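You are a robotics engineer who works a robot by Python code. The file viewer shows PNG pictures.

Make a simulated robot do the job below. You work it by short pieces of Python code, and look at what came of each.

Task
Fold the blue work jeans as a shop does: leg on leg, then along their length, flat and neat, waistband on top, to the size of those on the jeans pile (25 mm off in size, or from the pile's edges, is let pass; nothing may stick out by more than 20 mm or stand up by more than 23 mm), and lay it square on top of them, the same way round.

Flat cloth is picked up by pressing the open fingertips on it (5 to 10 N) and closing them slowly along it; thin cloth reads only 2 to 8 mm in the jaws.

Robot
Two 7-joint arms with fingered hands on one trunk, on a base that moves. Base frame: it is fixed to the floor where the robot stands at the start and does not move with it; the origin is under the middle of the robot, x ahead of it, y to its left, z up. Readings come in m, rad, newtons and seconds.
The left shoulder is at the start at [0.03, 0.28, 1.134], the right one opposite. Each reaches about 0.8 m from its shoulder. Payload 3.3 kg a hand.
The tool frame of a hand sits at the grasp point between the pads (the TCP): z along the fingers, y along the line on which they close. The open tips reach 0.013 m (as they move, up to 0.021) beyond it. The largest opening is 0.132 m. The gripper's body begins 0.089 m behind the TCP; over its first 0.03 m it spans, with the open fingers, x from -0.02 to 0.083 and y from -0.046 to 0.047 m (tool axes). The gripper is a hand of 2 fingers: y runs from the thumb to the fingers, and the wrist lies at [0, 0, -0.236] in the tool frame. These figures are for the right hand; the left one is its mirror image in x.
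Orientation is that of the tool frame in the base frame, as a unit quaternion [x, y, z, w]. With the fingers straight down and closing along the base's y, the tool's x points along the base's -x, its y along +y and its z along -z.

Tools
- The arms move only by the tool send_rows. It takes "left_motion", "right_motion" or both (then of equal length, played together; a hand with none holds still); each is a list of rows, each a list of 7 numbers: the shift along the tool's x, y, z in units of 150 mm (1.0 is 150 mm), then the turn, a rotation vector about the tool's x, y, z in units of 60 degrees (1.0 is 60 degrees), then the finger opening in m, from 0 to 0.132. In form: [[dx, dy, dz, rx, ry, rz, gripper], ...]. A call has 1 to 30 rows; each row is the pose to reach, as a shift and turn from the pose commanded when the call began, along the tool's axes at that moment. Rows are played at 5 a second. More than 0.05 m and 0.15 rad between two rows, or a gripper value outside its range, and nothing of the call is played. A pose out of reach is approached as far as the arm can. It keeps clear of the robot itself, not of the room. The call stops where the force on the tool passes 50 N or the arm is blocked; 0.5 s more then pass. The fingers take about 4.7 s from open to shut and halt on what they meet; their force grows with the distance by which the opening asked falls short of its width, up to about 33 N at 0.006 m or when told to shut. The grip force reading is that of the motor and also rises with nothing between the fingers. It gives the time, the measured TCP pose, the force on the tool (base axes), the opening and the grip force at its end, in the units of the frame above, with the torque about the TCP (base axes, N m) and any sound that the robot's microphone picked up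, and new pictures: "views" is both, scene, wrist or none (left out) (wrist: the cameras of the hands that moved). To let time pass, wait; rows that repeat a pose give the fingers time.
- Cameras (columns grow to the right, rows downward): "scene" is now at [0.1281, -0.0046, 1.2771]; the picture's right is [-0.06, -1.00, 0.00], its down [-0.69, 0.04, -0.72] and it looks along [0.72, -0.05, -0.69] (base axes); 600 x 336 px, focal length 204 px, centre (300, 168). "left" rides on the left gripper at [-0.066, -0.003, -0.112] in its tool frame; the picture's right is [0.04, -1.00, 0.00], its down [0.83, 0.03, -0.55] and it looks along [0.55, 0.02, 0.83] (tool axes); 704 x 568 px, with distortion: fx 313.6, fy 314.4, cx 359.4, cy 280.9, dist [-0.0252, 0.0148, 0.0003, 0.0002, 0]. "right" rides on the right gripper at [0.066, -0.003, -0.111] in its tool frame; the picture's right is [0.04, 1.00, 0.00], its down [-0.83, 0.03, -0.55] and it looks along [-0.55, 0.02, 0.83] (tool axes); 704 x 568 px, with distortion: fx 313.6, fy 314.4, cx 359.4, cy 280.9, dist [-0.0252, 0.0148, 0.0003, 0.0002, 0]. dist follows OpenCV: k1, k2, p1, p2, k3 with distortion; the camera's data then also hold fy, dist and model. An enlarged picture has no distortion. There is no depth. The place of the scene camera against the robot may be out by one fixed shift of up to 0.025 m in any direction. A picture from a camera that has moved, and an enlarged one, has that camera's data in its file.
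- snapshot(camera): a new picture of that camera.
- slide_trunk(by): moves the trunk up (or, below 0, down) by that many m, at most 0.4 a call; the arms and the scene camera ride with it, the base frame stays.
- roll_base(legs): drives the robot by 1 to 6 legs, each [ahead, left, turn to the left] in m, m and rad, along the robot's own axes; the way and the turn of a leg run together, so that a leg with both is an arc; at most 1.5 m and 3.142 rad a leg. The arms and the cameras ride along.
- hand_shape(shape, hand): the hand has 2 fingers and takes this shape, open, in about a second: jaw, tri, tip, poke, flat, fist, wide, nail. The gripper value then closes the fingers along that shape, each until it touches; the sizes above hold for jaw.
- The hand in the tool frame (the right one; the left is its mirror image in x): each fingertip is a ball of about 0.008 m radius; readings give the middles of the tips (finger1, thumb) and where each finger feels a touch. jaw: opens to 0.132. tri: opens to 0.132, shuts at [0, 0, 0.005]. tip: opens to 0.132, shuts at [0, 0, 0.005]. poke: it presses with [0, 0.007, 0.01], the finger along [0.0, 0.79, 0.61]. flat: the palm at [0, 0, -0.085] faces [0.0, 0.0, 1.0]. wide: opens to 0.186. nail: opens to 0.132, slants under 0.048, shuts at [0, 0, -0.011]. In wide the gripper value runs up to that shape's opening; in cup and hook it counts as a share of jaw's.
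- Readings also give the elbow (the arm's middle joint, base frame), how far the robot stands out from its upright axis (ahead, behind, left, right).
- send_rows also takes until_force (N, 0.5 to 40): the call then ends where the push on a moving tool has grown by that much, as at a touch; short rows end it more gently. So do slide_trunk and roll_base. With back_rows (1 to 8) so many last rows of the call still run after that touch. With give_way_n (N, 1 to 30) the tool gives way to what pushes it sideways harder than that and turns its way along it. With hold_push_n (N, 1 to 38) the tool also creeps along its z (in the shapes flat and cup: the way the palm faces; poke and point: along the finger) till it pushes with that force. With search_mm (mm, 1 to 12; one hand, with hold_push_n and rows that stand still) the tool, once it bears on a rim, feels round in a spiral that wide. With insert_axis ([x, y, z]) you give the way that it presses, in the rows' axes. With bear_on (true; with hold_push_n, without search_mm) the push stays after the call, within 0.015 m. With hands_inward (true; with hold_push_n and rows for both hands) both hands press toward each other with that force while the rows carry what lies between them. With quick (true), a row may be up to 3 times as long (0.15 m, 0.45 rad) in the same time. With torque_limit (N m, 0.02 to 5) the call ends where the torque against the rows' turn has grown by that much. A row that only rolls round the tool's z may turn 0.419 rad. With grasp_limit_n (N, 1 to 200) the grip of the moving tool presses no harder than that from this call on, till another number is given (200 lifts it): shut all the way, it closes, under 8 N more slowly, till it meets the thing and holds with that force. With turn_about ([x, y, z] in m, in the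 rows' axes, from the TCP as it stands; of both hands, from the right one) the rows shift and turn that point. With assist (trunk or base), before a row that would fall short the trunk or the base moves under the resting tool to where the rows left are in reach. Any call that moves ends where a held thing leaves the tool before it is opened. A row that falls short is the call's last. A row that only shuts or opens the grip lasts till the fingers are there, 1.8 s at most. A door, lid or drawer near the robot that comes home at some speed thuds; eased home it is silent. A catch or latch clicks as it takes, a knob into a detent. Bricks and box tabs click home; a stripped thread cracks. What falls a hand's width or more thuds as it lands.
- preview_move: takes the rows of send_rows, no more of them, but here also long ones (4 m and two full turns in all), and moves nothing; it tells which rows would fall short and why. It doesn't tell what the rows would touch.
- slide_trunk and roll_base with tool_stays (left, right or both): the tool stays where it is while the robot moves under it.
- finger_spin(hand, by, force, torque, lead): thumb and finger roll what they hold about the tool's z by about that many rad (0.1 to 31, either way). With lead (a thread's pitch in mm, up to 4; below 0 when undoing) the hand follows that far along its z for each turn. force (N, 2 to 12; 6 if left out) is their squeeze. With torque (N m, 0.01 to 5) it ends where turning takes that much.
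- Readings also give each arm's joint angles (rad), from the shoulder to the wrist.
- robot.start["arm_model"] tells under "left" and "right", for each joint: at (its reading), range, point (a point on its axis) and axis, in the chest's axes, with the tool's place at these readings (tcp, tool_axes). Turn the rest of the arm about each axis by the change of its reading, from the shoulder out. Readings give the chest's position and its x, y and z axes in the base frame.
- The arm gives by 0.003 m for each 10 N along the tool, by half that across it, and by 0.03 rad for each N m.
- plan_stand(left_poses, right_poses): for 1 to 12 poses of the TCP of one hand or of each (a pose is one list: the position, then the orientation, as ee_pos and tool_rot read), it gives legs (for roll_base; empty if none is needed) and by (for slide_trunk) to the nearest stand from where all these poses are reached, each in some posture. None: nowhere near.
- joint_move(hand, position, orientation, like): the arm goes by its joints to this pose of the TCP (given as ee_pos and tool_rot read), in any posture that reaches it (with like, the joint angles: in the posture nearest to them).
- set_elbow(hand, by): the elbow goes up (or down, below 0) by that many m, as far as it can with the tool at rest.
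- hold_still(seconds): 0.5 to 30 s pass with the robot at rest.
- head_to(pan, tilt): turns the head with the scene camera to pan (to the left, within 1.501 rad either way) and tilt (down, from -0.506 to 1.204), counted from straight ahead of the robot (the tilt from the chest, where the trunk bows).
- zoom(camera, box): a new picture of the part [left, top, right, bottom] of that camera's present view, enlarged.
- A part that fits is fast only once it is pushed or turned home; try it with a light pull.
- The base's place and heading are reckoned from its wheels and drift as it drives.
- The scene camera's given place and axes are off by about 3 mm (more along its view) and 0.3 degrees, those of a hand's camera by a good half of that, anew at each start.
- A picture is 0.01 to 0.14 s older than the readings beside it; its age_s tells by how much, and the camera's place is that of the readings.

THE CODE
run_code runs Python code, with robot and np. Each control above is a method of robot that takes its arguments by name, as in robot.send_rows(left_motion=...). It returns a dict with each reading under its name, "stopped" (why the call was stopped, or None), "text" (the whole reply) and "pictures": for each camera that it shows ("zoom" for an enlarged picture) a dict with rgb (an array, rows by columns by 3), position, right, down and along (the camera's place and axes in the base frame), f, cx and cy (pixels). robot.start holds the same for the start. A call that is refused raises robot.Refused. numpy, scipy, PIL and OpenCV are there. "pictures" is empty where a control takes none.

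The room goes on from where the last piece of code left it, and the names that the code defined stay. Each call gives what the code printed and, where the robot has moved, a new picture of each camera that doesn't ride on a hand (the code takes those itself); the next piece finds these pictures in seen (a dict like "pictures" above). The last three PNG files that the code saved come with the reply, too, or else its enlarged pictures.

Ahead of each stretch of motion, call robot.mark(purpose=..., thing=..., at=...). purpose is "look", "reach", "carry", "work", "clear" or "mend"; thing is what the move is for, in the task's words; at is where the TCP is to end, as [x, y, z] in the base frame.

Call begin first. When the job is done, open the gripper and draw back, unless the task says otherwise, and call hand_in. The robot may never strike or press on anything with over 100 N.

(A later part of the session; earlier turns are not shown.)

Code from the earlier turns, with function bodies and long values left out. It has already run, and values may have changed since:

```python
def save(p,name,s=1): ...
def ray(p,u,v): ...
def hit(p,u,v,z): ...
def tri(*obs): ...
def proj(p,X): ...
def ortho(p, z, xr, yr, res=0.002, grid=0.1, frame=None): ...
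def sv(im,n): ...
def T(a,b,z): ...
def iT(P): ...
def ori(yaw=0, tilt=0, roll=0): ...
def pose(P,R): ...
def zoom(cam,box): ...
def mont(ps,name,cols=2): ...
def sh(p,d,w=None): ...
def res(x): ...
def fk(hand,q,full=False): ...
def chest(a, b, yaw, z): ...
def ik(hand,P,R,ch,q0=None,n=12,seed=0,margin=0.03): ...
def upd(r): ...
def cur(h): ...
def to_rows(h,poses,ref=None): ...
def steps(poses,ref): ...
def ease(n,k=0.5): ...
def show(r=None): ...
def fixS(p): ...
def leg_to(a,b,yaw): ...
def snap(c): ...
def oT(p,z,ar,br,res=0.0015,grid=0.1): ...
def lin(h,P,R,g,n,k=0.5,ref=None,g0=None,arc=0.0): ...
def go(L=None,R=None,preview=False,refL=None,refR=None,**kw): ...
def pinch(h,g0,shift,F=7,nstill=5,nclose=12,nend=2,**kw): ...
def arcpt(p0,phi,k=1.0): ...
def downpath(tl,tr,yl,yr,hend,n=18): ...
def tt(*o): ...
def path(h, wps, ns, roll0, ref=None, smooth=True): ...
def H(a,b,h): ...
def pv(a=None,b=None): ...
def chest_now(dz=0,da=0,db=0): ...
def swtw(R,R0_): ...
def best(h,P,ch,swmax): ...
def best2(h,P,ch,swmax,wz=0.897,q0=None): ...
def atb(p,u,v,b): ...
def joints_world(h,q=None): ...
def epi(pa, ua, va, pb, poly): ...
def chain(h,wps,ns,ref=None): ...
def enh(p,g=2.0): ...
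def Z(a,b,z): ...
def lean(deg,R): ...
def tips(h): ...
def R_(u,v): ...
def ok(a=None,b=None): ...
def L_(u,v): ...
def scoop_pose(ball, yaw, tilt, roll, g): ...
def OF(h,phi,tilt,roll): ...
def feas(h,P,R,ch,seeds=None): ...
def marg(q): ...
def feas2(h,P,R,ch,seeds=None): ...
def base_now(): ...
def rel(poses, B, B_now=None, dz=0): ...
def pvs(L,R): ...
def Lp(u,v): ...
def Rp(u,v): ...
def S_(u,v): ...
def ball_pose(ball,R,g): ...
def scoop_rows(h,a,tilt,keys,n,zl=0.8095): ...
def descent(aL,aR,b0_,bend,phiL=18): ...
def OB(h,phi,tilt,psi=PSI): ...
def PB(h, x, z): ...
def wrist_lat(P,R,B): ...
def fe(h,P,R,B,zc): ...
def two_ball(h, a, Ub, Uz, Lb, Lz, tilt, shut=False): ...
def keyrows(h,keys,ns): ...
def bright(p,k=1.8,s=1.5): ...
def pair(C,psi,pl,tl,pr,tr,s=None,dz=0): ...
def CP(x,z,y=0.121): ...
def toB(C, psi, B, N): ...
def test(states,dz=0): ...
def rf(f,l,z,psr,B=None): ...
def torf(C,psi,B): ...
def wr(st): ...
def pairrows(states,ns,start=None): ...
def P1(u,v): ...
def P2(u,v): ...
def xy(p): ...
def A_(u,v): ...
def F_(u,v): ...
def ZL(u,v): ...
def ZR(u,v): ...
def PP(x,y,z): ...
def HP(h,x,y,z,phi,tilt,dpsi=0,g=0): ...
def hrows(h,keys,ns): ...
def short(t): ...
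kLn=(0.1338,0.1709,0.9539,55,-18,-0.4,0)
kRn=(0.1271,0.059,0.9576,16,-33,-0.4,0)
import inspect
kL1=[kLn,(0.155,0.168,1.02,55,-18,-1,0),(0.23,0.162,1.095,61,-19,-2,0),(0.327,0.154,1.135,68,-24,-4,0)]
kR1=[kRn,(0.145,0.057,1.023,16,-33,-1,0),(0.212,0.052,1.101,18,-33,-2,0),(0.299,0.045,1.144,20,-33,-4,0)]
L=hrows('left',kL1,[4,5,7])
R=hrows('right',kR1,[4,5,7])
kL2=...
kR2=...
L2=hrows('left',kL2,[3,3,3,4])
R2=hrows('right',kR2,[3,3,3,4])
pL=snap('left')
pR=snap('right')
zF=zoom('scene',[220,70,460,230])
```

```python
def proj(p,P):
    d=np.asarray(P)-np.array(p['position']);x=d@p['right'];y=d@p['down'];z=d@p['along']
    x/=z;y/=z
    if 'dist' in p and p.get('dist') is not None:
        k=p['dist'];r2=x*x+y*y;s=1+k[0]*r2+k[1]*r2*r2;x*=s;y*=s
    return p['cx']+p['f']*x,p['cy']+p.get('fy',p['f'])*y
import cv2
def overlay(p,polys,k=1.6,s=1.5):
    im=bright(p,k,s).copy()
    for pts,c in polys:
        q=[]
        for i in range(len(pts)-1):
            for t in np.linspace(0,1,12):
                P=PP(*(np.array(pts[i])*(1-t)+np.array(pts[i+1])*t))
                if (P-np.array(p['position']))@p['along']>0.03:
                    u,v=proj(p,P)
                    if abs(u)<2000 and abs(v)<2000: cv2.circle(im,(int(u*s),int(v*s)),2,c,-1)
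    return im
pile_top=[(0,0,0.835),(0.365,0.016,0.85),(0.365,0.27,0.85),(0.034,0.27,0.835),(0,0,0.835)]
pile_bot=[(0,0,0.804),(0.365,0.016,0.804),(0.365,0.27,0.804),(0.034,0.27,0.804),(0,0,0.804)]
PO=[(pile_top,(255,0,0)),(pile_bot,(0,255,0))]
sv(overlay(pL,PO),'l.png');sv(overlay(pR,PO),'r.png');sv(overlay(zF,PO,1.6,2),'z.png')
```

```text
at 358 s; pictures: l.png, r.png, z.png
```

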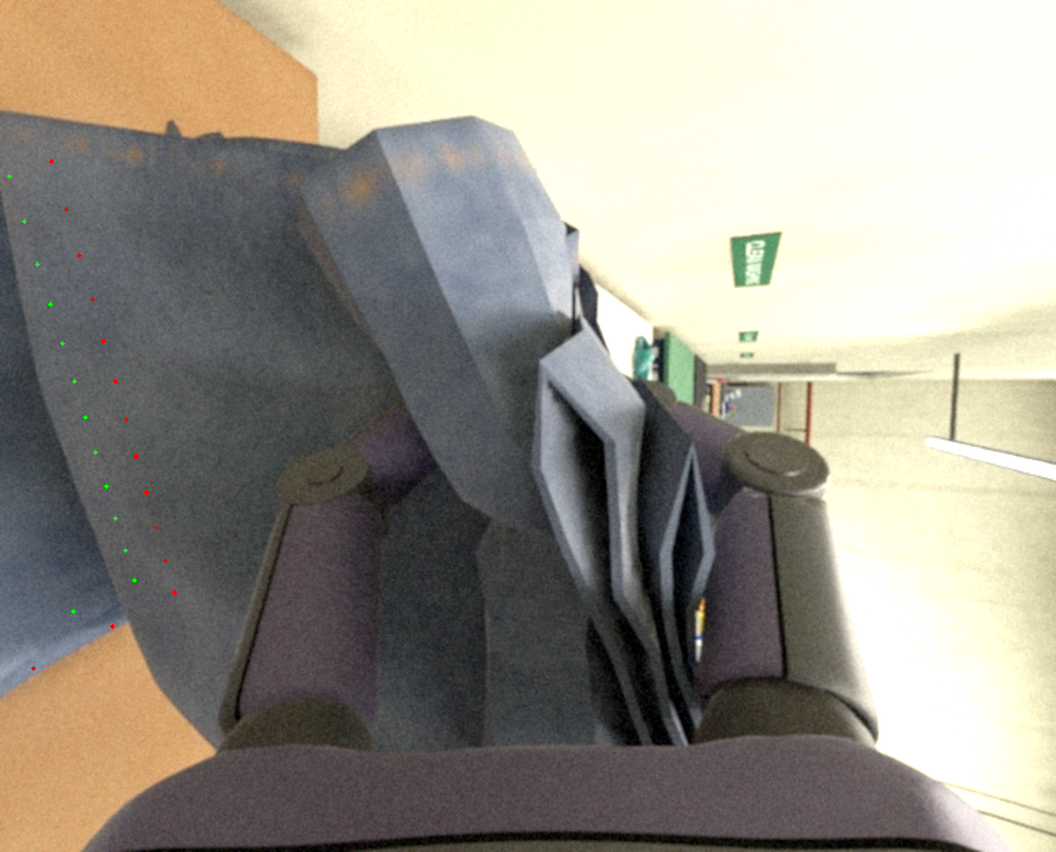

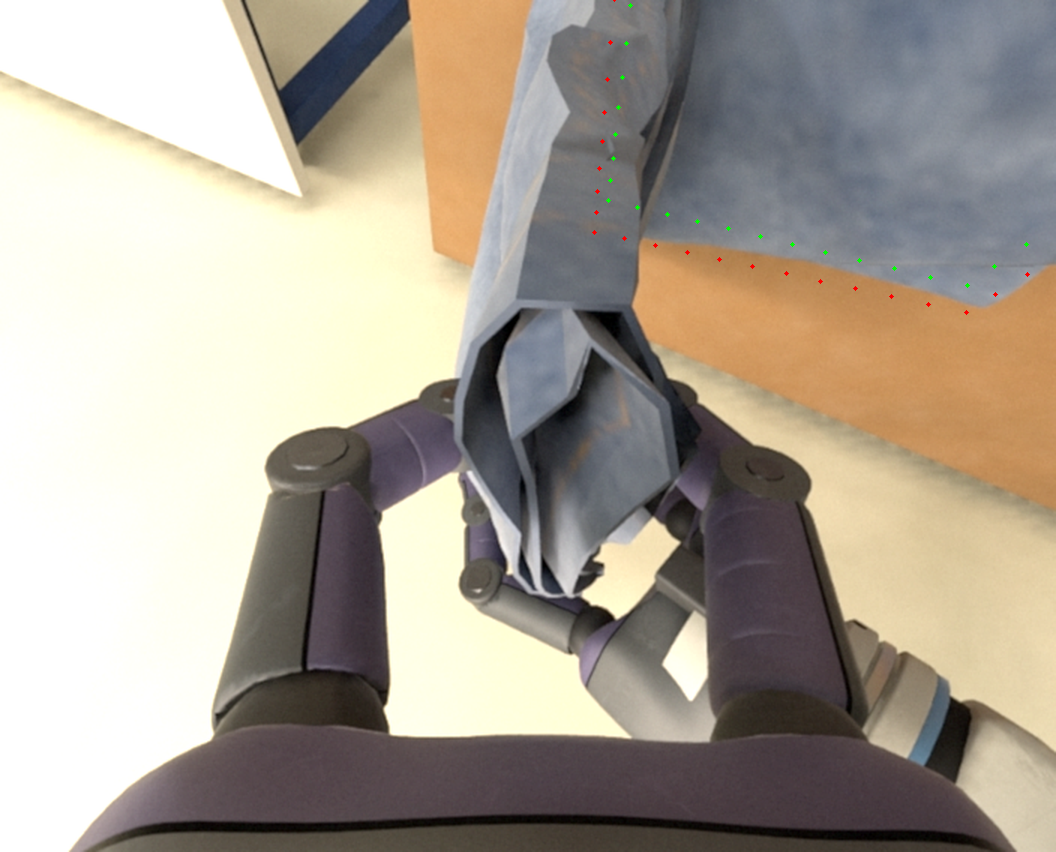

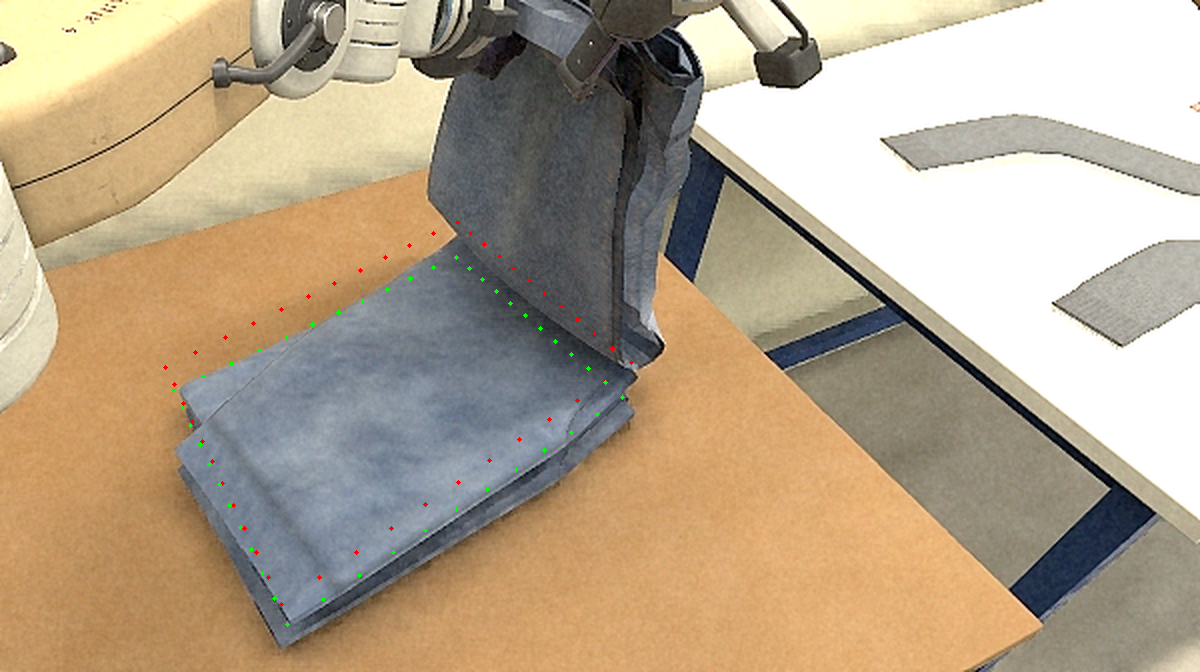

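```python
print('far-left corner');print(xy(tt(F_(180,387),Rp(985,308))))
print('table far right corner');tt(Lp(318,75),Rp(434,251))
print(iT(hit(*Lp(318,75),0.802)),iT(hit(*Rp(434,251),0.802)),'near right',iT(hit(*F_(1041,626),0.802)),'edge',iT(hit(*F_(665,252),0.802)),iT(hit(*Rp(410,10),0.802)), iT(hit(*Lp(222,0),0.802)))
print('far edge', iT(hit(*F_(422,170),0.802)),iT(hit(*F_(60,268),0.802)),iT(hit(*Rp(1050,508),0.802)))
for uv in[(645,239),(720,246),(800,260),(900,283),(985,308),(1056,266)]:
    print('R',uv,[xy(iT(hit(*Rp(*uv),z))) for z in (0.83,0.845)])
for uv in[(128,622),(60,655),(0,695)]:
    print('L',uv,[xy(iT(hit(*Lp(*uv),z))) for z in (0.83,0.845)])
for uv in[(455,237),(380,281),(300,333),(240,358),(180,387),(177,455),(293,621),(283,647),(450,530),(565,450),(637,378),(633,412),(555,482)]:
    print('S',uv,[xy(iT(hit(*F_(*uv),z))) for z in (0.806,0.83,0.845)])
```

```text
far-left corner
[ 0.8279 -0.5222  0.8387] [0.0075 0.0075]
[0.0336 0.2471 0.8387]
table far right corner
[ 1.0916 -1.0388  0.8162] [0.0008 0.0008]
[ 1.10369673 -1.05230593  0.802     ] [ 1.11014162 -1.04611409  0.802     ] near right [ 0.34238782 -1.05381343  0.802     ] edge [ 0.83163381 -1.05432432  0.802     ] [ 0.82058023 -1.04998177  0.802     ] [ 1.10437723 -0.9629202   0.802     ]
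far edge [ 1.08590509 -0.87759783  0.802     ] [ 1.07958003 -0.44932763  0.802     ] [ 1.10179181 -0.12031801  0.802     ]
R (645, 239) [array([0.318, 0.282, 0.83 ]), array([0.3162, 0.2676, 0.845 ])]
R (720, 246) [array([0.2478, 0.2683, 0.83  ]), array([0.2489, 0.2545, 0.845 ])]
R (800, 260) [array([0.1775, 0.2621, 0.83  ]), array([0.1815, 0.2485, 0.845 ])]
R (900, 283) [array([0.0938, 0.2606, 0.83  ]), array([0.1012, 0.2471, 0.845 ])]
R (985, 308) [array([0.0237, 0.2652, 0.83  ]), array([0.034 , 0.2515, 0.845 ])]
R (1056, 266) [array([0.0158, 0.2134, 0.83  ]), array([0.0264, 0.2019, 0.845 ])]
L (128, 622) [array([0.3456, 0.0031, 0.83  ]), array([0.3402, 0.0105, 0.845 ])]
L (60, 655) [array([0.3134, 0.0048, 0.83  ]), array([0.3093, 0.0121, 0.845 ])]
L (0, 695) [array([2.894e-01, 3.000e-04, 8.300e-01]), array([0.2863, 0.0078, 0.845 ])]
S (455, 237) [array([0.3834, 0.2964, 0.806 ]), array([0.3641, 0.2718, 0.83  ]), array([0.352 , 0.2563, 0.845 ])]
S (380, 281) [array([0.2751, 0.2837, 0.806 ]), array([0.2601, 0.2596, 0.83  ]), array([0.2508, 0.2445, 0.845 ])]
S (300, 333) [array([0.1674, 0.2653, 0.806 ]), array([0.1569, 0.2419, 0.83  ]), array([0.1503, 0.2273, 0.845 ])]
S (240, 358) [array([0.1032, 0.2694, 0.806 ]), array([0.0953, 0.2458, 0.83  ]), array([0.0903, 0.2311, 0.845 ])]
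S (180, 387) [array([0.0401, 0.2686, 0.806 ]), array([0.0348, 0.2451, 0.83  ]), array([0.0314, 0.2304, 0.845 ])]
S (177, 455) [array([0.0029, 0.196 , 0.806 ]), array([-0.0009,  0.1754,  0.83  ]), array([-0.0033,  0.1625,  0.845 ])]
S (293, 621) [array([ 0.0045, -0.0014,  0.806 ]), array([ 6.00e-04, -1.39e-02,  8.30e-01]), array([-0.0018, -0.0217,  0.845 ])]
S (283, 647) [array([-0.0119, -0.0152,  0.806 ]), array([-0.0152, -0.0271,  0.83  ]), array([-0.0172, -0.0346,  0.845 ])]
S (450, 530) [array([ 0.1482, -0.0064,  0.806 ]), array([ 0.1385, -0.0188,  0.83  ]), array([ 0.1324, -0.0265,  0.845 ])]
S (565, 450) [array([2.793e-01, 3.000e-04, 8.060e-01]), array([ 0.2642, -0.0124,  0.83  ]), array([ 0.2548, -0.0202,  0.845 ])]
S (637, 378) [array([0.3922, 0.0248, 0.806 ]), array([0.3725, 0.0112, 0.83  ]), array([0.3602, 0.0027, 0.845 ])]
S (633, 412) [array([ 0.3588, -0.0034,  0.806 ]), array([ 0.3405, -0.0158,  0.83  ]), array([ 0.329 , -0.0236,  0.845 ])]
S (555, 482) [array([ 0.2491, -0.0206,  0.806 ]), array([ 0.2353, -0.0324,  0.83  ]), array([ 0.2266, -0.0397,  0.845 ])]
at 358 s; pictures: none, as the robot has not moved
```

```python
kL2=[kL1[-1],(0.323,0.151,1.112,69,-24,-4,0),(0.288,0.150,1.083,64,-22,-3,0),(0.246,0.150,1.048,58,-20,-2,0),(0.208,0.150,1.017,55,-18,-1,0),(0.179,0.151,1.004,55,-18,-0.4,0)]
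kR2=[kR1[-1],(0.298,0.043,1.120,20,-33,-4,0),(0.267,0.041,1.088,20,-33,-3,0),(0.231,0.040,1.051,19,-33,-2,0),(0.198,0.040,1.019,18,-33,-1,0),(0.172,0.041,1.006,18,-33,-0.4,0)]
L=hrows('left',kL2,[3,4,4,4,4]);R=hrows('right',kR2,[3,4,4,4,4])
print(steps(L,cur('left')),steps(R,cur('right')),pvs(L,R))
```

```text
(np.float64(0.018095201141588316), 0.03710528146195994) (np.float64(0.016999559987774474), 0.009202811091129753) every row is in reach
at 359 s; pictures: scene
```

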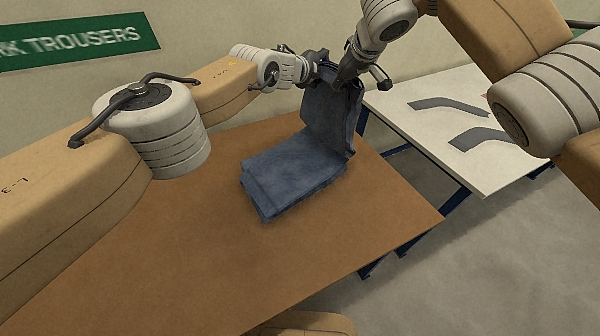

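```python
robot.mark(purpose='carry',thing='folded blue work jeans onto the jeans pile',at=[float(v) for v in L[-1][0]])
if ok(L,R):
    r=go(L=L,R=R,views='none')
pL=snap('left');pR=snap('right');pS=snap('scene')
zF=zoom('scene',[220,90,400,240])
sv(overlay(pL,PO),'l.png');sv(overlay(pR,PO),'r.png');sv(overlay(zF,PO,1.6,2),'z.png')
```

```text
left T [ 0.7615 -0.6796  1.0029] F [ 0.6 -0.7 -2.8] gap 0.0168 gf 32.9 q [1.361, 0.447, -1.574, 1.375, -0.408, -0.445, -1.717] elb [ 0.587 -0.262  1.202]
right T [ 0.6521 -0.6972  1.0045] F [ 0.   0.7 -0.5] gap 0.015 gf 32.6 q [1.251, -0.164, -0.951, 1.051, -1.285, -1.07, -0.106] elb [ 0.315 -0.786  1.185]
t 363.5 base T [ 0.1536 -0.4652] yaw -27.57 chest [0.2459, -0.4258, 1.2612] stopped None
at 365 s; pictures: scene, l.png, r.png, z.png
```

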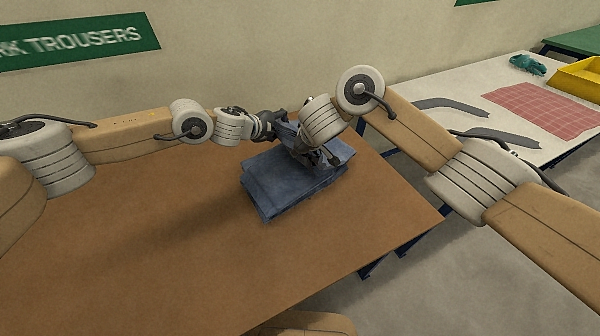

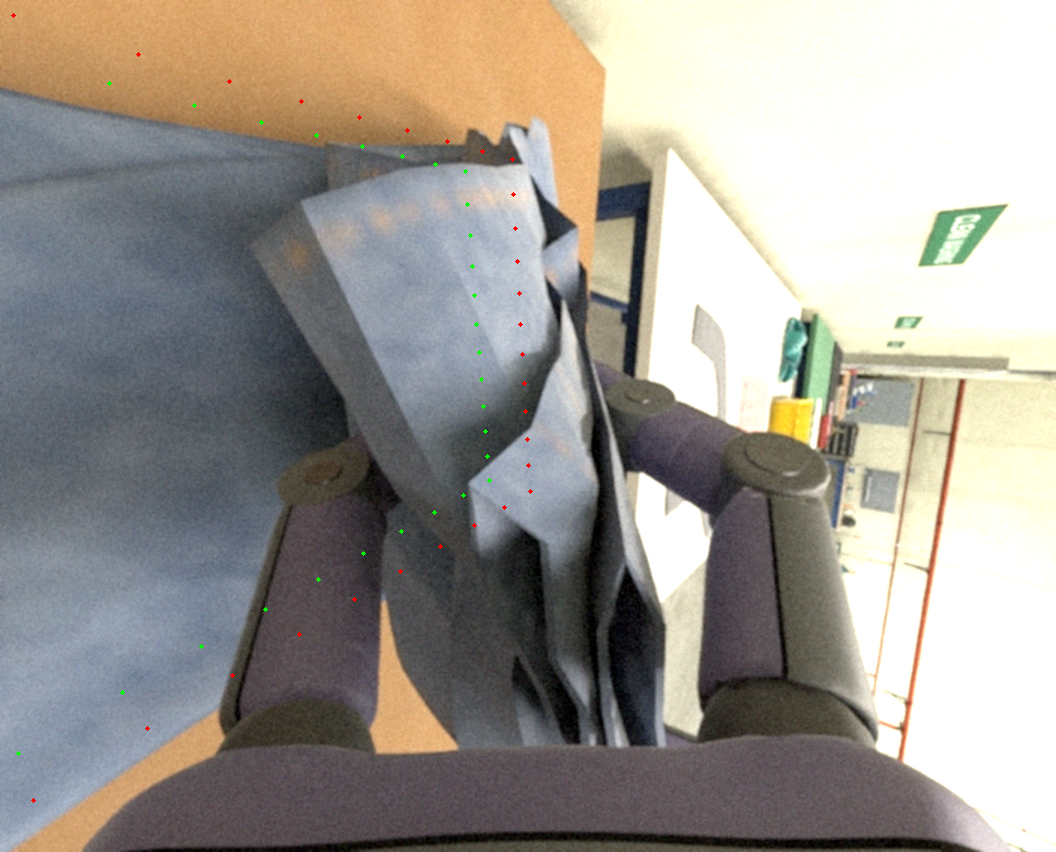

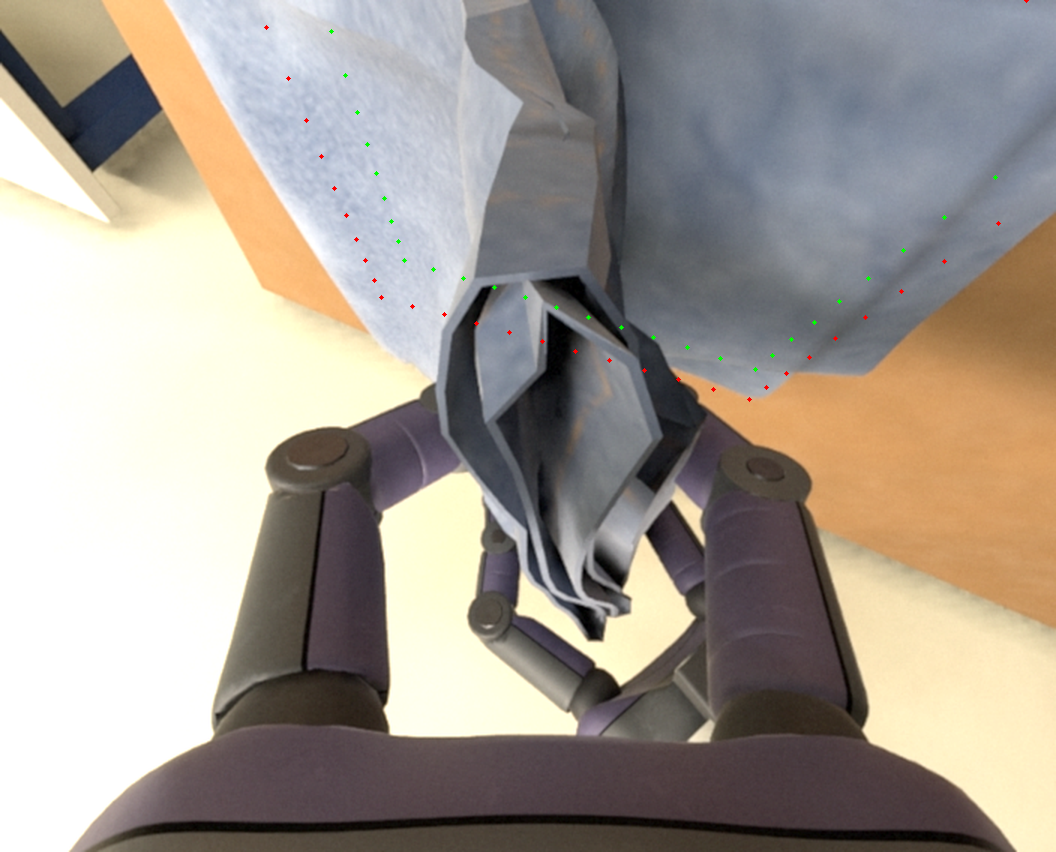

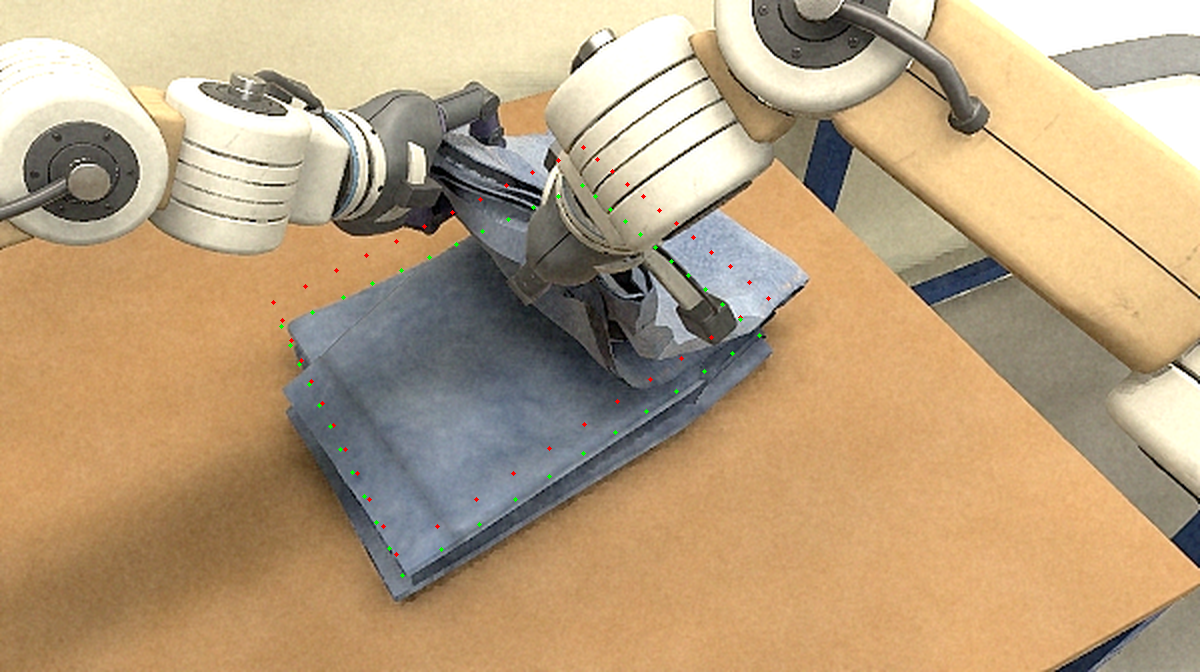

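```python
print(xy(tt(Lp(540,118),Rp(380,343))))
print(xy(tt(Lp(548,128),Rp(372,335))))
for z in (0.865,0.88,0.89):
    print(z,'near',xy(iT(hit(*F_(808,278),z))),xy(iT(hit(*F_(805,287),z))),'S edge',xy(iT(hit(*F_(722,212),z))),'R',[xy(iT(hit(*Rp(*uv),z))) for uv in[(165,0),(205,70),(280,200),(372,335),(435,378)]])
print('pile bottom near right',xy(iT(hit(*F_(773,352),0.806))),'pile top near-left', xy(iT(hit(*F_(412,574),0.83))))
print('L far edge',[xy(iT(hit(*Lp(*uv),0.835))) for uv in[(0,88),(150,118),(325,146)]],[xy(iT(hit(*Lp(*uv),0.86))) for uv in[(328,144),(465,145)]])
print('L near edge',[xy(iT(hit(*Lp(*uv),0.835))) for uv in[(0,850),(110,785),(218,718)]])
print('R corners',[xy(iT(hit(*Rp(*uv),0.835))) for uv in[(765,398),(868,374),(1056,215),(700,380)]])
print(xy(tt(F_(287,325),Rp(765,398))),xy(tt(F_(283,391),Rp(868,374))))
```

```text
[ 0.9301 -0.827   0.8849] [0.0008 0.0008]
[0.3527 0.286  0.8849]
[ 0.9285 -0.8368  0.8829] [0.0007 0.0007]
[0.362  0.2824 0.8829]
0.865 near [0.3951 0.0044 0.865 ] [ 0.3854 -0.0015  0.865 ] S edge [0.395  0.1075 0.865 ] R [array([0.4032, 0.0524, 0.865 ]), array([0.4036, 0.0819, 0.865 ]), array([0.403, 0.164, 0.865]), array([0.3819, 0.3172, 0.865 ]), array([0.3237, 0.3673, 0.865 ])]
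0.88 near [ 0.3813 -0.0045  0.88  ] [ 0.3719 -0.0102  0.88  ] S edge [0.3812 0.0957 0.88  ] R [array([0.384 , 0.0426, 0.88  ]), array([0.3844, 0.0697, 0.88  ]), array([0.3837, 0.1455, 0.88  ]), array([0.3643, 0.287 , 0.88  ]), array([0.3106, 0.3332, 0.88  ])]
0.89 near [ 0.3721 -0.0104  0.89  ] [ 0.3629 -0.016   0.89  ] S edge [0.372  0.0879 0.89  ] R [array([0.3711, 0.036 , 0.89  ]), array([0.3715, 0.0616, 0.89  ]), array([0.3709, 0.1332, 0.89  ]), array([0.3525, 0.2668, 0.89  ]), array([0.3018, 0.3105, 0.89  ])]
pile bottom near right [ 0.3591 -0.006   0.806 ] pile top near-left [ 0.0017 -0.0162  0.83  ]
L far edge [array([0.1162, 0.2494, 0.835 ]), array([0.1547, 0.251 , 0.835 ]), array([0.2287, 0.2556, 0.835 ])] [array([0.2142, 0.2487, 0.86  ]), array([0.3065, 0.2661, 0.86  ])]
L near edge [array([ 0.0563, -0.0098,  0.835 ]), array([ 0.0846, -0.0131,  0.835 ]), array([ 0.1243, -0.0153,  0.835 ])]
R corners [array([0.0253, 0.2605, 0.835 ]), array([-0.0147,  0.1952,  0.835 ]), array([-0.0049,  0.0641,  0.835 ]), array([0.0784, 0.2644, 0.835 ])]
[ 0.8144 -0.5235  0.8472] [0.0052 0.0052]
[ 0.7441 -0.5033  0.8508] [0.0049 0.0049]
[0.0322 0.2337 0.8472] [-0.0018  0.1689  0.8508]
at 365 s; pictures: none, as the robot has not moved
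```

```python
kL3=[kL2[-1],(0.141,0.156,0.976,55,-18,-0.4,0)]
kR3=[kR2[-1],(0.133,0.046,0.978,18,-33,-0.4,0)]
L=hrows('left',kL3,[6]);R=hrows('right',kR3,[6])
print(pvs(L,R))
kL4=[kL3[-1],(0.115,0.160,0.945,53,-16,0,0),(0.090,0.164,0.908,51,-14,0,0),(0.070,0.167,0.876,50,-12,0,0)]
kR4=[kR3[-1],(0.106,0.050,0.946,24,-32,0,0),(0.080,0.054,0.908,31,-31,0,0),(0.060,0.057,0.876,38,-30,0,0)]
L4=[HP('left',*kL4[0])]+hrows('left',kL4,[3,3,4]);R4=[HP('right',*kR4[0])]+hrows('right',kR4,[3,3,4])
L5=hrows('left',[kL4[-1],(0.08,0.167,0.885,50,-12,0,0.06),(-0.02,0.167,0.89,50,-12,0,0.06)],[2,4]);R5=hrows('right',[kR4[-1],(0.07,0.057,0.885,38,-30,0,0.06),(-0.02,0.057,0.89,38,-30,0,0.06)],[2,4])
for B in [(0.165,-0.325,-27),(0.165,-0.31,-27),(0.165,-0.30,-30),(0.165,-0.34,-22),(0.165,-0.325,-22)]:
    print(B,short(pvs(rel(L4+L5,B),rel(R4+R5,B))))
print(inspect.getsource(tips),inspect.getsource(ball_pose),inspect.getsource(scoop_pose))
```

```text
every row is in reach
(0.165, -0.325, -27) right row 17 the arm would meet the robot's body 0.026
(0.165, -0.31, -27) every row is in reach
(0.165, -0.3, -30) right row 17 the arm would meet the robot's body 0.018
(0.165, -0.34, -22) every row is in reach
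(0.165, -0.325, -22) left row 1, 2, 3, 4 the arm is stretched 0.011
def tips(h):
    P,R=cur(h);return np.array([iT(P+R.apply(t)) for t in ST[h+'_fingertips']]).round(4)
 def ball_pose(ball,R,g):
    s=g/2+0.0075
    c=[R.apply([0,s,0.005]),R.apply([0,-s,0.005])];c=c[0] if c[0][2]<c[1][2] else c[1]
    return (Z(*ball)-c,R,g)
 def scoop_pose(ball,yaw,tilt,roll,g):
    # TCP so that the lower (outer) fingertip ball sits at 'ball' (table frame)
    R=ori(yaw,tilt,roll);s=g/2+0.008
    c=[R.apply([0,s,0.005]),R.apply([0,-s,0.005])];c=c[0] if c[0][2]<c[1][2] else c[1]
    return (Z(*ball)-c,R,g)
at 365 s; pictures: scene
```

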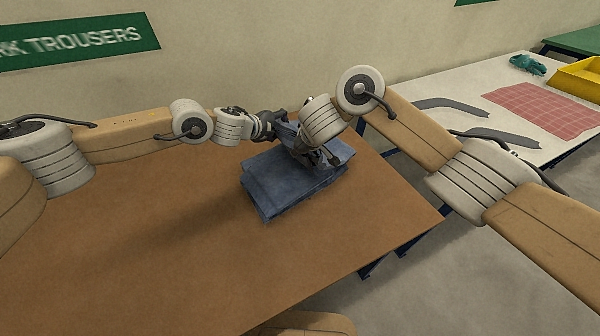

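```python
robot.mark(purpose='carry',thing='folded blue work jeans onto the jeans pile',at=[float(v) for v in L4[-1][0]])
if ok(L,R):
    r=go(L=L,R=R,views='none')
    r=upd(robot.roll_base(legs=[leg_to(0.165,-0.312,-27)],tool_stays='both'));show();print(r['text'][:300])
pL=snap('left');pR=snap('right');pS=snap('scene')
zF=zoom('scene',[270,80,450,230])
pile_top=[(0,-0.008,0.835),(0.125,-0.013,0.835),(0.365,0.008,0.85),(0.365,0.27,0.85),(0.15,0.251,0.835),(0.03,0.258,0.835),(0.03,0.2,0.835),(-0.008,0.19,0.835),(0,-0.008,0.835)]
PO=[(pile_top,(255,0,0))]
sv(overlay(pL,PO),'l.png');sv(overlay(pR,PO),'r.png');sv(overlay(zF,PO,1.6,2),'z.png')
print(xy(iT(cur('left')[0])),xy(iT(cur('right')[0])))
```

```text
left T [ 0.7599 -0.6462  0.9755] F [ 0.5 -0.6 -2.7] gap 0.0168 gf 33.4 q [1.304, 0.548, -1.6, 1.452, -0.332, -0.429, -1.766] elb [ 0.587 -0.23   1.189]
right T [ 0.651  -0.6604  0.9782] F [ 0.3  0.1 -0.8] gap 0.015 gf 33.2 q [1.206, -0.229, -1.035, 1.016, -1.164, -1.091, -0.117] elb [ 0.316 -0.764  1.173]
t 366.3 base T [ 0.1536 -0.4653] yaw -27.57 chest [0.2458, -0.4256, 1.2612] stopped None
left T [ 0.7592 -0.6531  0.9758] F [ 0.6 -0.2 -2.2] gap 0.017 gf 33.1 q [1.333, -0.136, -1.597, 0.539, -0.354, -0.192, -1.817] elb [ 0.526 -0.26   1.191]
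right T [ 0.649  -0.6659  0.9783] F [ 0.4  0.5 -1.1] gap 0.015 gf 33.5 q [1.199, 0.161, -0.965, 1.199, -1.194, -0.899, -0.257] elb [ 0.289 -0.719  1.168]
t 370.2 base T [ 0.1675 -0.311 ] yaw -27.46 chest [0.2285, -0.2785, 1.2612] stopped None
t: 370.2
left_ee_pos: [0.869, -0.4978, 0.9758]
left_tool_rot: [-0.239, 0.847, -0.42, 0.221]
left_force: [0.6, -0.2, -2.2]
left_wrist_torque: [-0.03, -0.03, 0.04]
left_finger_gap: 0.017
left_finger_force: 33.1
left_shape: jaw
left_fingertips: [[-0.0002, 0.0084, 0.0003], [0.0004, -0.0152, 0.0024]]
lef
[0.148  0.1536 0.9758] [0.1384 0.043  0.9783]
at 371 s; pictures: scene, l.png, r.png, z.png
```

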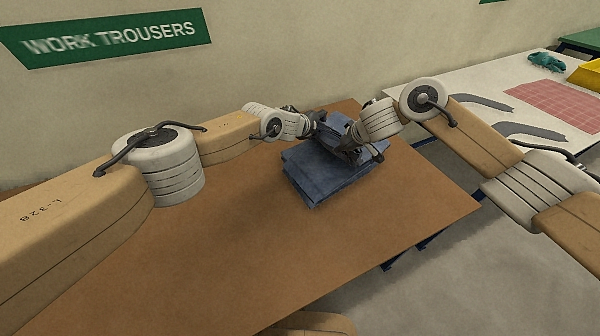

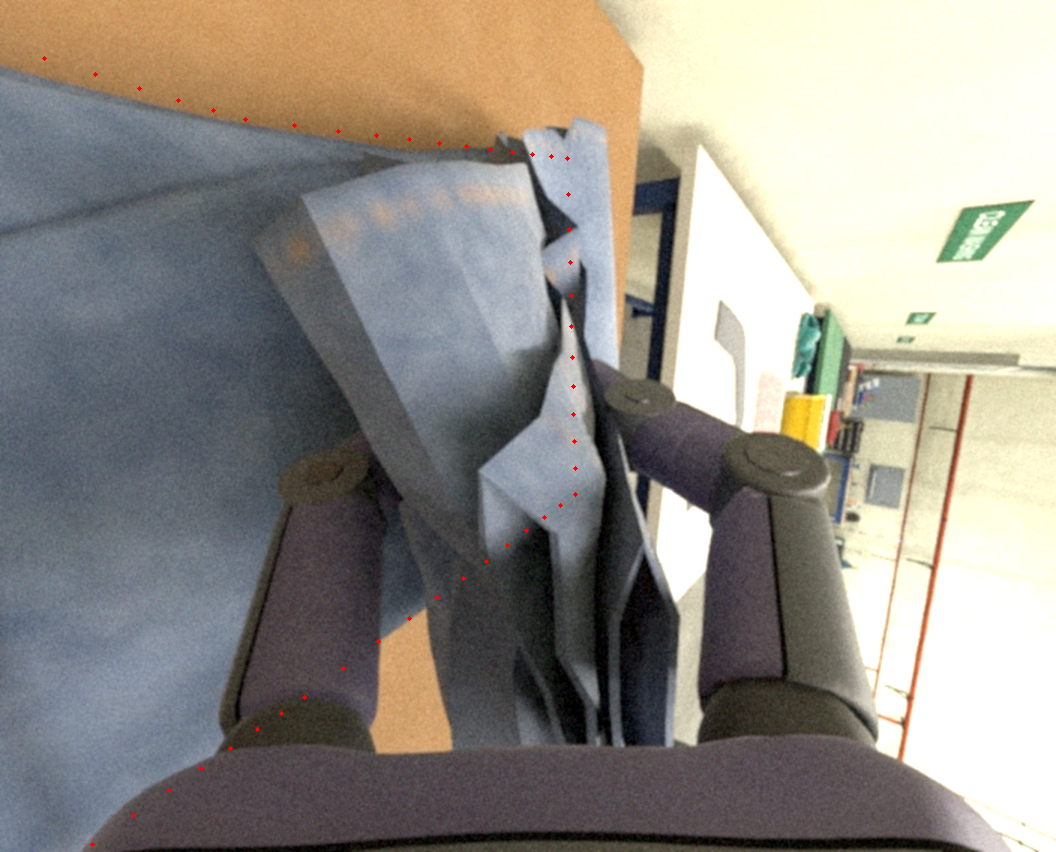

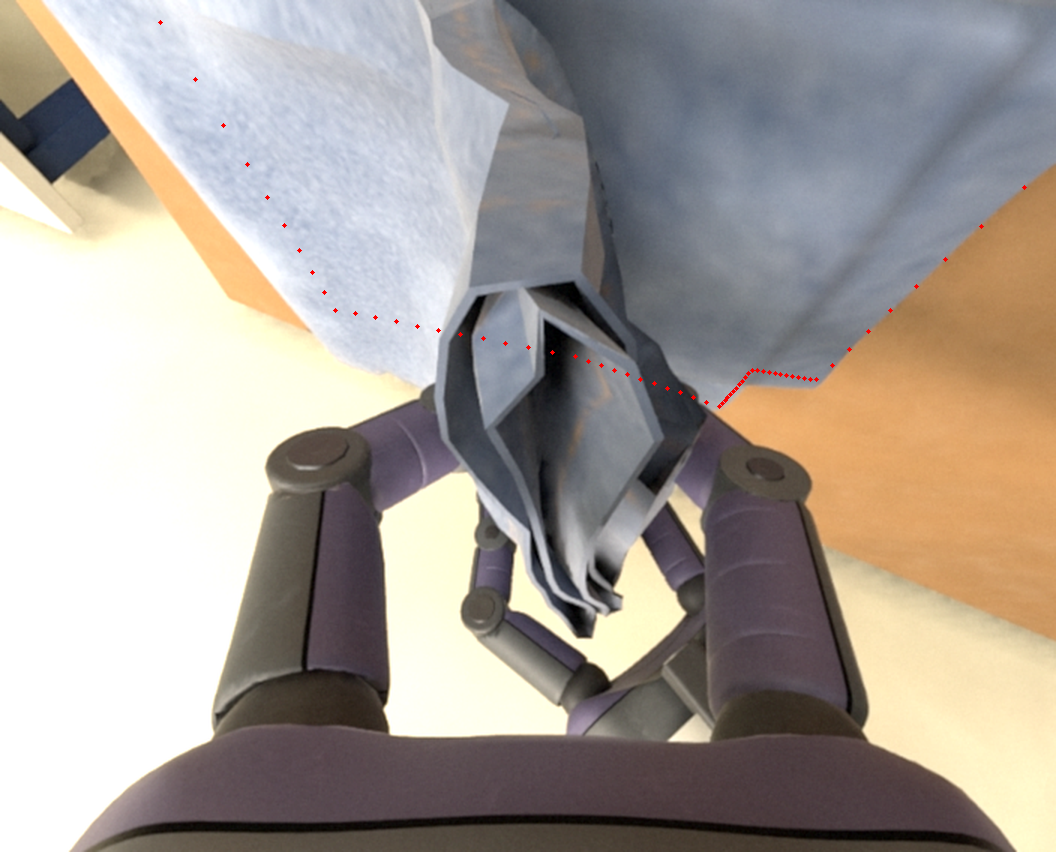

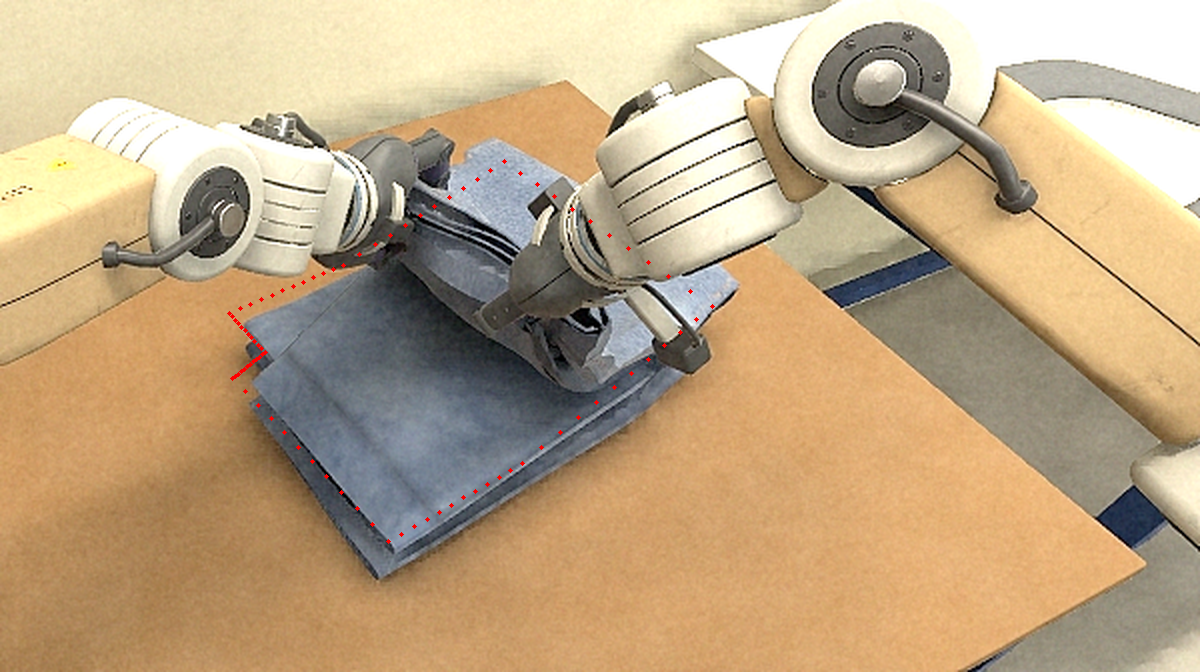

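```python
print('fold far');print(xy(tt(Lp(602,124),Rp(338,358))),xy(tt(Lp(602,124),F_(497,139))),xy(tt(Lp(602,124),Rp(338,358),F_(497,139))))
for z in (0.87,0.88,0.89):
    print(z,'near',xy(iT(hit(*F_(739,288),z))),'far',xy(iT(hit(*F_(497,139),z))),'R',[xy(iT(hit(*Rp(*uv),z))) for uv in[(42,0),(130,110),(235,238),(338,358)]],'L',[xy(iT(hit(*Lp(*uv),z))) for uv in[(606,130),(612,250),(617,350)]])
print('pile: R',[xy(iT(hit(*Rp(*uv),0.835))) for uv in[(720,410),(820,387),(1056,165)]],'S',[xy(iT(hit(*F_(*uv),0.835))) for uv in[(243,326),(253,384),(395,549)]],xy(iT(hit(*F_(379,579),0.806))))
print(xy(tt(F_(243,326),Rp(720,410))),xy(tt(F_(253,384),Rp(820,387))))
print('table corner',iT(hit(*Lp(643,68),0.802)),iT(hit(*Rp(229,297),0.802)),iT(hit(*F_(566,80),0.802)),iT(hit(*F_(1145,566),0.802)))
```

```text
fold far
[ 0.9231 -0.8212  0.8881] [0.0001 0.0001]
[ 0.9318 -0.8394  0.8736] [0.0041 0.0041]
[ 0.9194 -0.823   0.8866] [0.0044 0.0038 0.0079]
[0.3457 0.2803 0.8881] [0.3651 0.2852 0.8736] [0.3466 0.2763 0.8866]
0.87 near [ 3.8e-01 -4.0e-04  8.7e-01] far [0.3641 0.2834 0.87  ] R [array([0.3996, 0.0464, 0.87  ]), array([0.3991, 0.091 , 0.87  ]), array([0.3927, 0.1765, 0.87  ]), array([0.3735, 0.3241, 0.87  ])] L [array([0.3853, 0.2888, 0.87  ]), array([0.3943, 0.2074, 0.87  ]), array([0.4031, 0.1286, 0.87  ])]
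0.88 near [ 0.3682 -0.0055  0.88  ] far [0.3527 0.2729 0.88  ] R [array([0.3825, 0.0391, 0.88  ]), array([0.3821, 0.0809, 0.88  ]), array([0.376 , 0.1612, 0.88  ]), array([0.358 , 0.2998, 0.88  ])] L [array([0.3664, 0.2829, 0.88  ]), array([0.3749, 0.206 , 0.88  ]), array([0.3833, 0.1316, 0.88  ])]
0.89 near [ 0.3565 -0.0106  0.89  ] far [0.3413 0.2624 0.89  ] R [array([0.3655, 0.0318, 0.89  ]), array([0.3651, 0.0709, 0.89  ]), array([0.3594, 0.1459, 0.89  ]), array([0.3426, 0.2755, 0.89  ])] L [array([0.3476, 0.277 , 0.89  ]), array([0.3556, 0.2046, 0.89  ]), array([0.3635, 0.1346, 0.89  ])]
pile: R [array([0.0282, 0.2627, 0.835 ]), array([-0.0135,  0.1961,  0.835 ]), array([-0.0035,  0.0368,  0.835 ])] S [array([0.0317, 0.2378, 0.835 ]), array([0.0025, 0.1757, 0.835 ]), array([-2.00e-04, -1.52e-02,  8.35e-01])] [-0.013  -0.0151  0.806 ]
[ 0.8169 -0.5228  0.8445] [0.006 0.006]
[ 0.7428 -0.5034  0.8513] [0.0041 0.0041]
[0.0319 0.2363 0.8445] [-0.002   0.1676  0.8513]
table corner [ 1.09771806 -1.04390729  0.802     ] [ 1.1021648  -1.04392787  0.802     ] [ 1.09026937 -1.04320269  0.802     ] [ 0.34208818 -1.0513135   0.802     ]
at 371 s; pictures: none, as the robot has not moved
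```

```python
kL4=[(0.148,0.1536,0.9758,55,-18,-0.4,0),(0.119,0.158,0.945,54,-16,0,0),(0.093,0.163,0.908,53,-14,0,0),(0.075,0.166,0.877,52,-12,0,0)]
kR4=[(0.1384,0.043,0.9783,18,-33,-0.4,0),(0.109,0.048,0.946,25,-32,0,0),(0.083,0.053,0.908,33,-31,0,0),(0.064,0.056,0.877,40,-30,0,0)]
L=hrows('left',kL4,[4,4,5]);R=hrows('right',kR4,[4,4,5])
print(steps(L,cur('left')),steps(R,cur('right')))
if ok(L,R):
    r=go(L=L,R=R,views='none')
    pL=snap('left');pR=snap('right');pS=snap('scene')
    zF=zoom('scene',[270,80,450,230])
    sv(overlay(pL,PO),'l.png');sv(overlay(pR,PO),'r.png');sv(overlay(zF,PO,1.6,2),'z.png')
    print(xy(iT(cur('left')[0])),xy(iT(cur('right')[0])))
```

```text
(np.float64(0.01526822484244642), 0.01270539113850071) (np.float64(0.015548966002998429), 0.046449440834453896)
left T [ 0.7559 -0.578   0.879 ] F [ 0.3 -1.8  3.2] gap 0.0166 gf 33.1 q [1.175, 0.094, -1.662, 0.728, -0.239, -0.099, -1.878] elb [ 0.55  -0.197  1.143]
right T [ 0.6466 -0.5906  0.8787] F [ 0.8 -1.8  3. ] gap 0.0145 gf 32.7 q [1.108, -0.122, -1.546, 1.014, -0.672, -1.182, -0.351] elb [ 0.309 -0.632  1.132]
t 374.1 base T [ 0.1676 -0.311 ] yaw -27.46 chest [0.2272, -0.2772, 1.2613] stopped None
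[0.0738 0.1655 0.879 ] [0.0642 0.0558 0.8787]
at 375 s; pictures: scene, l.png, r.png, z.png
```

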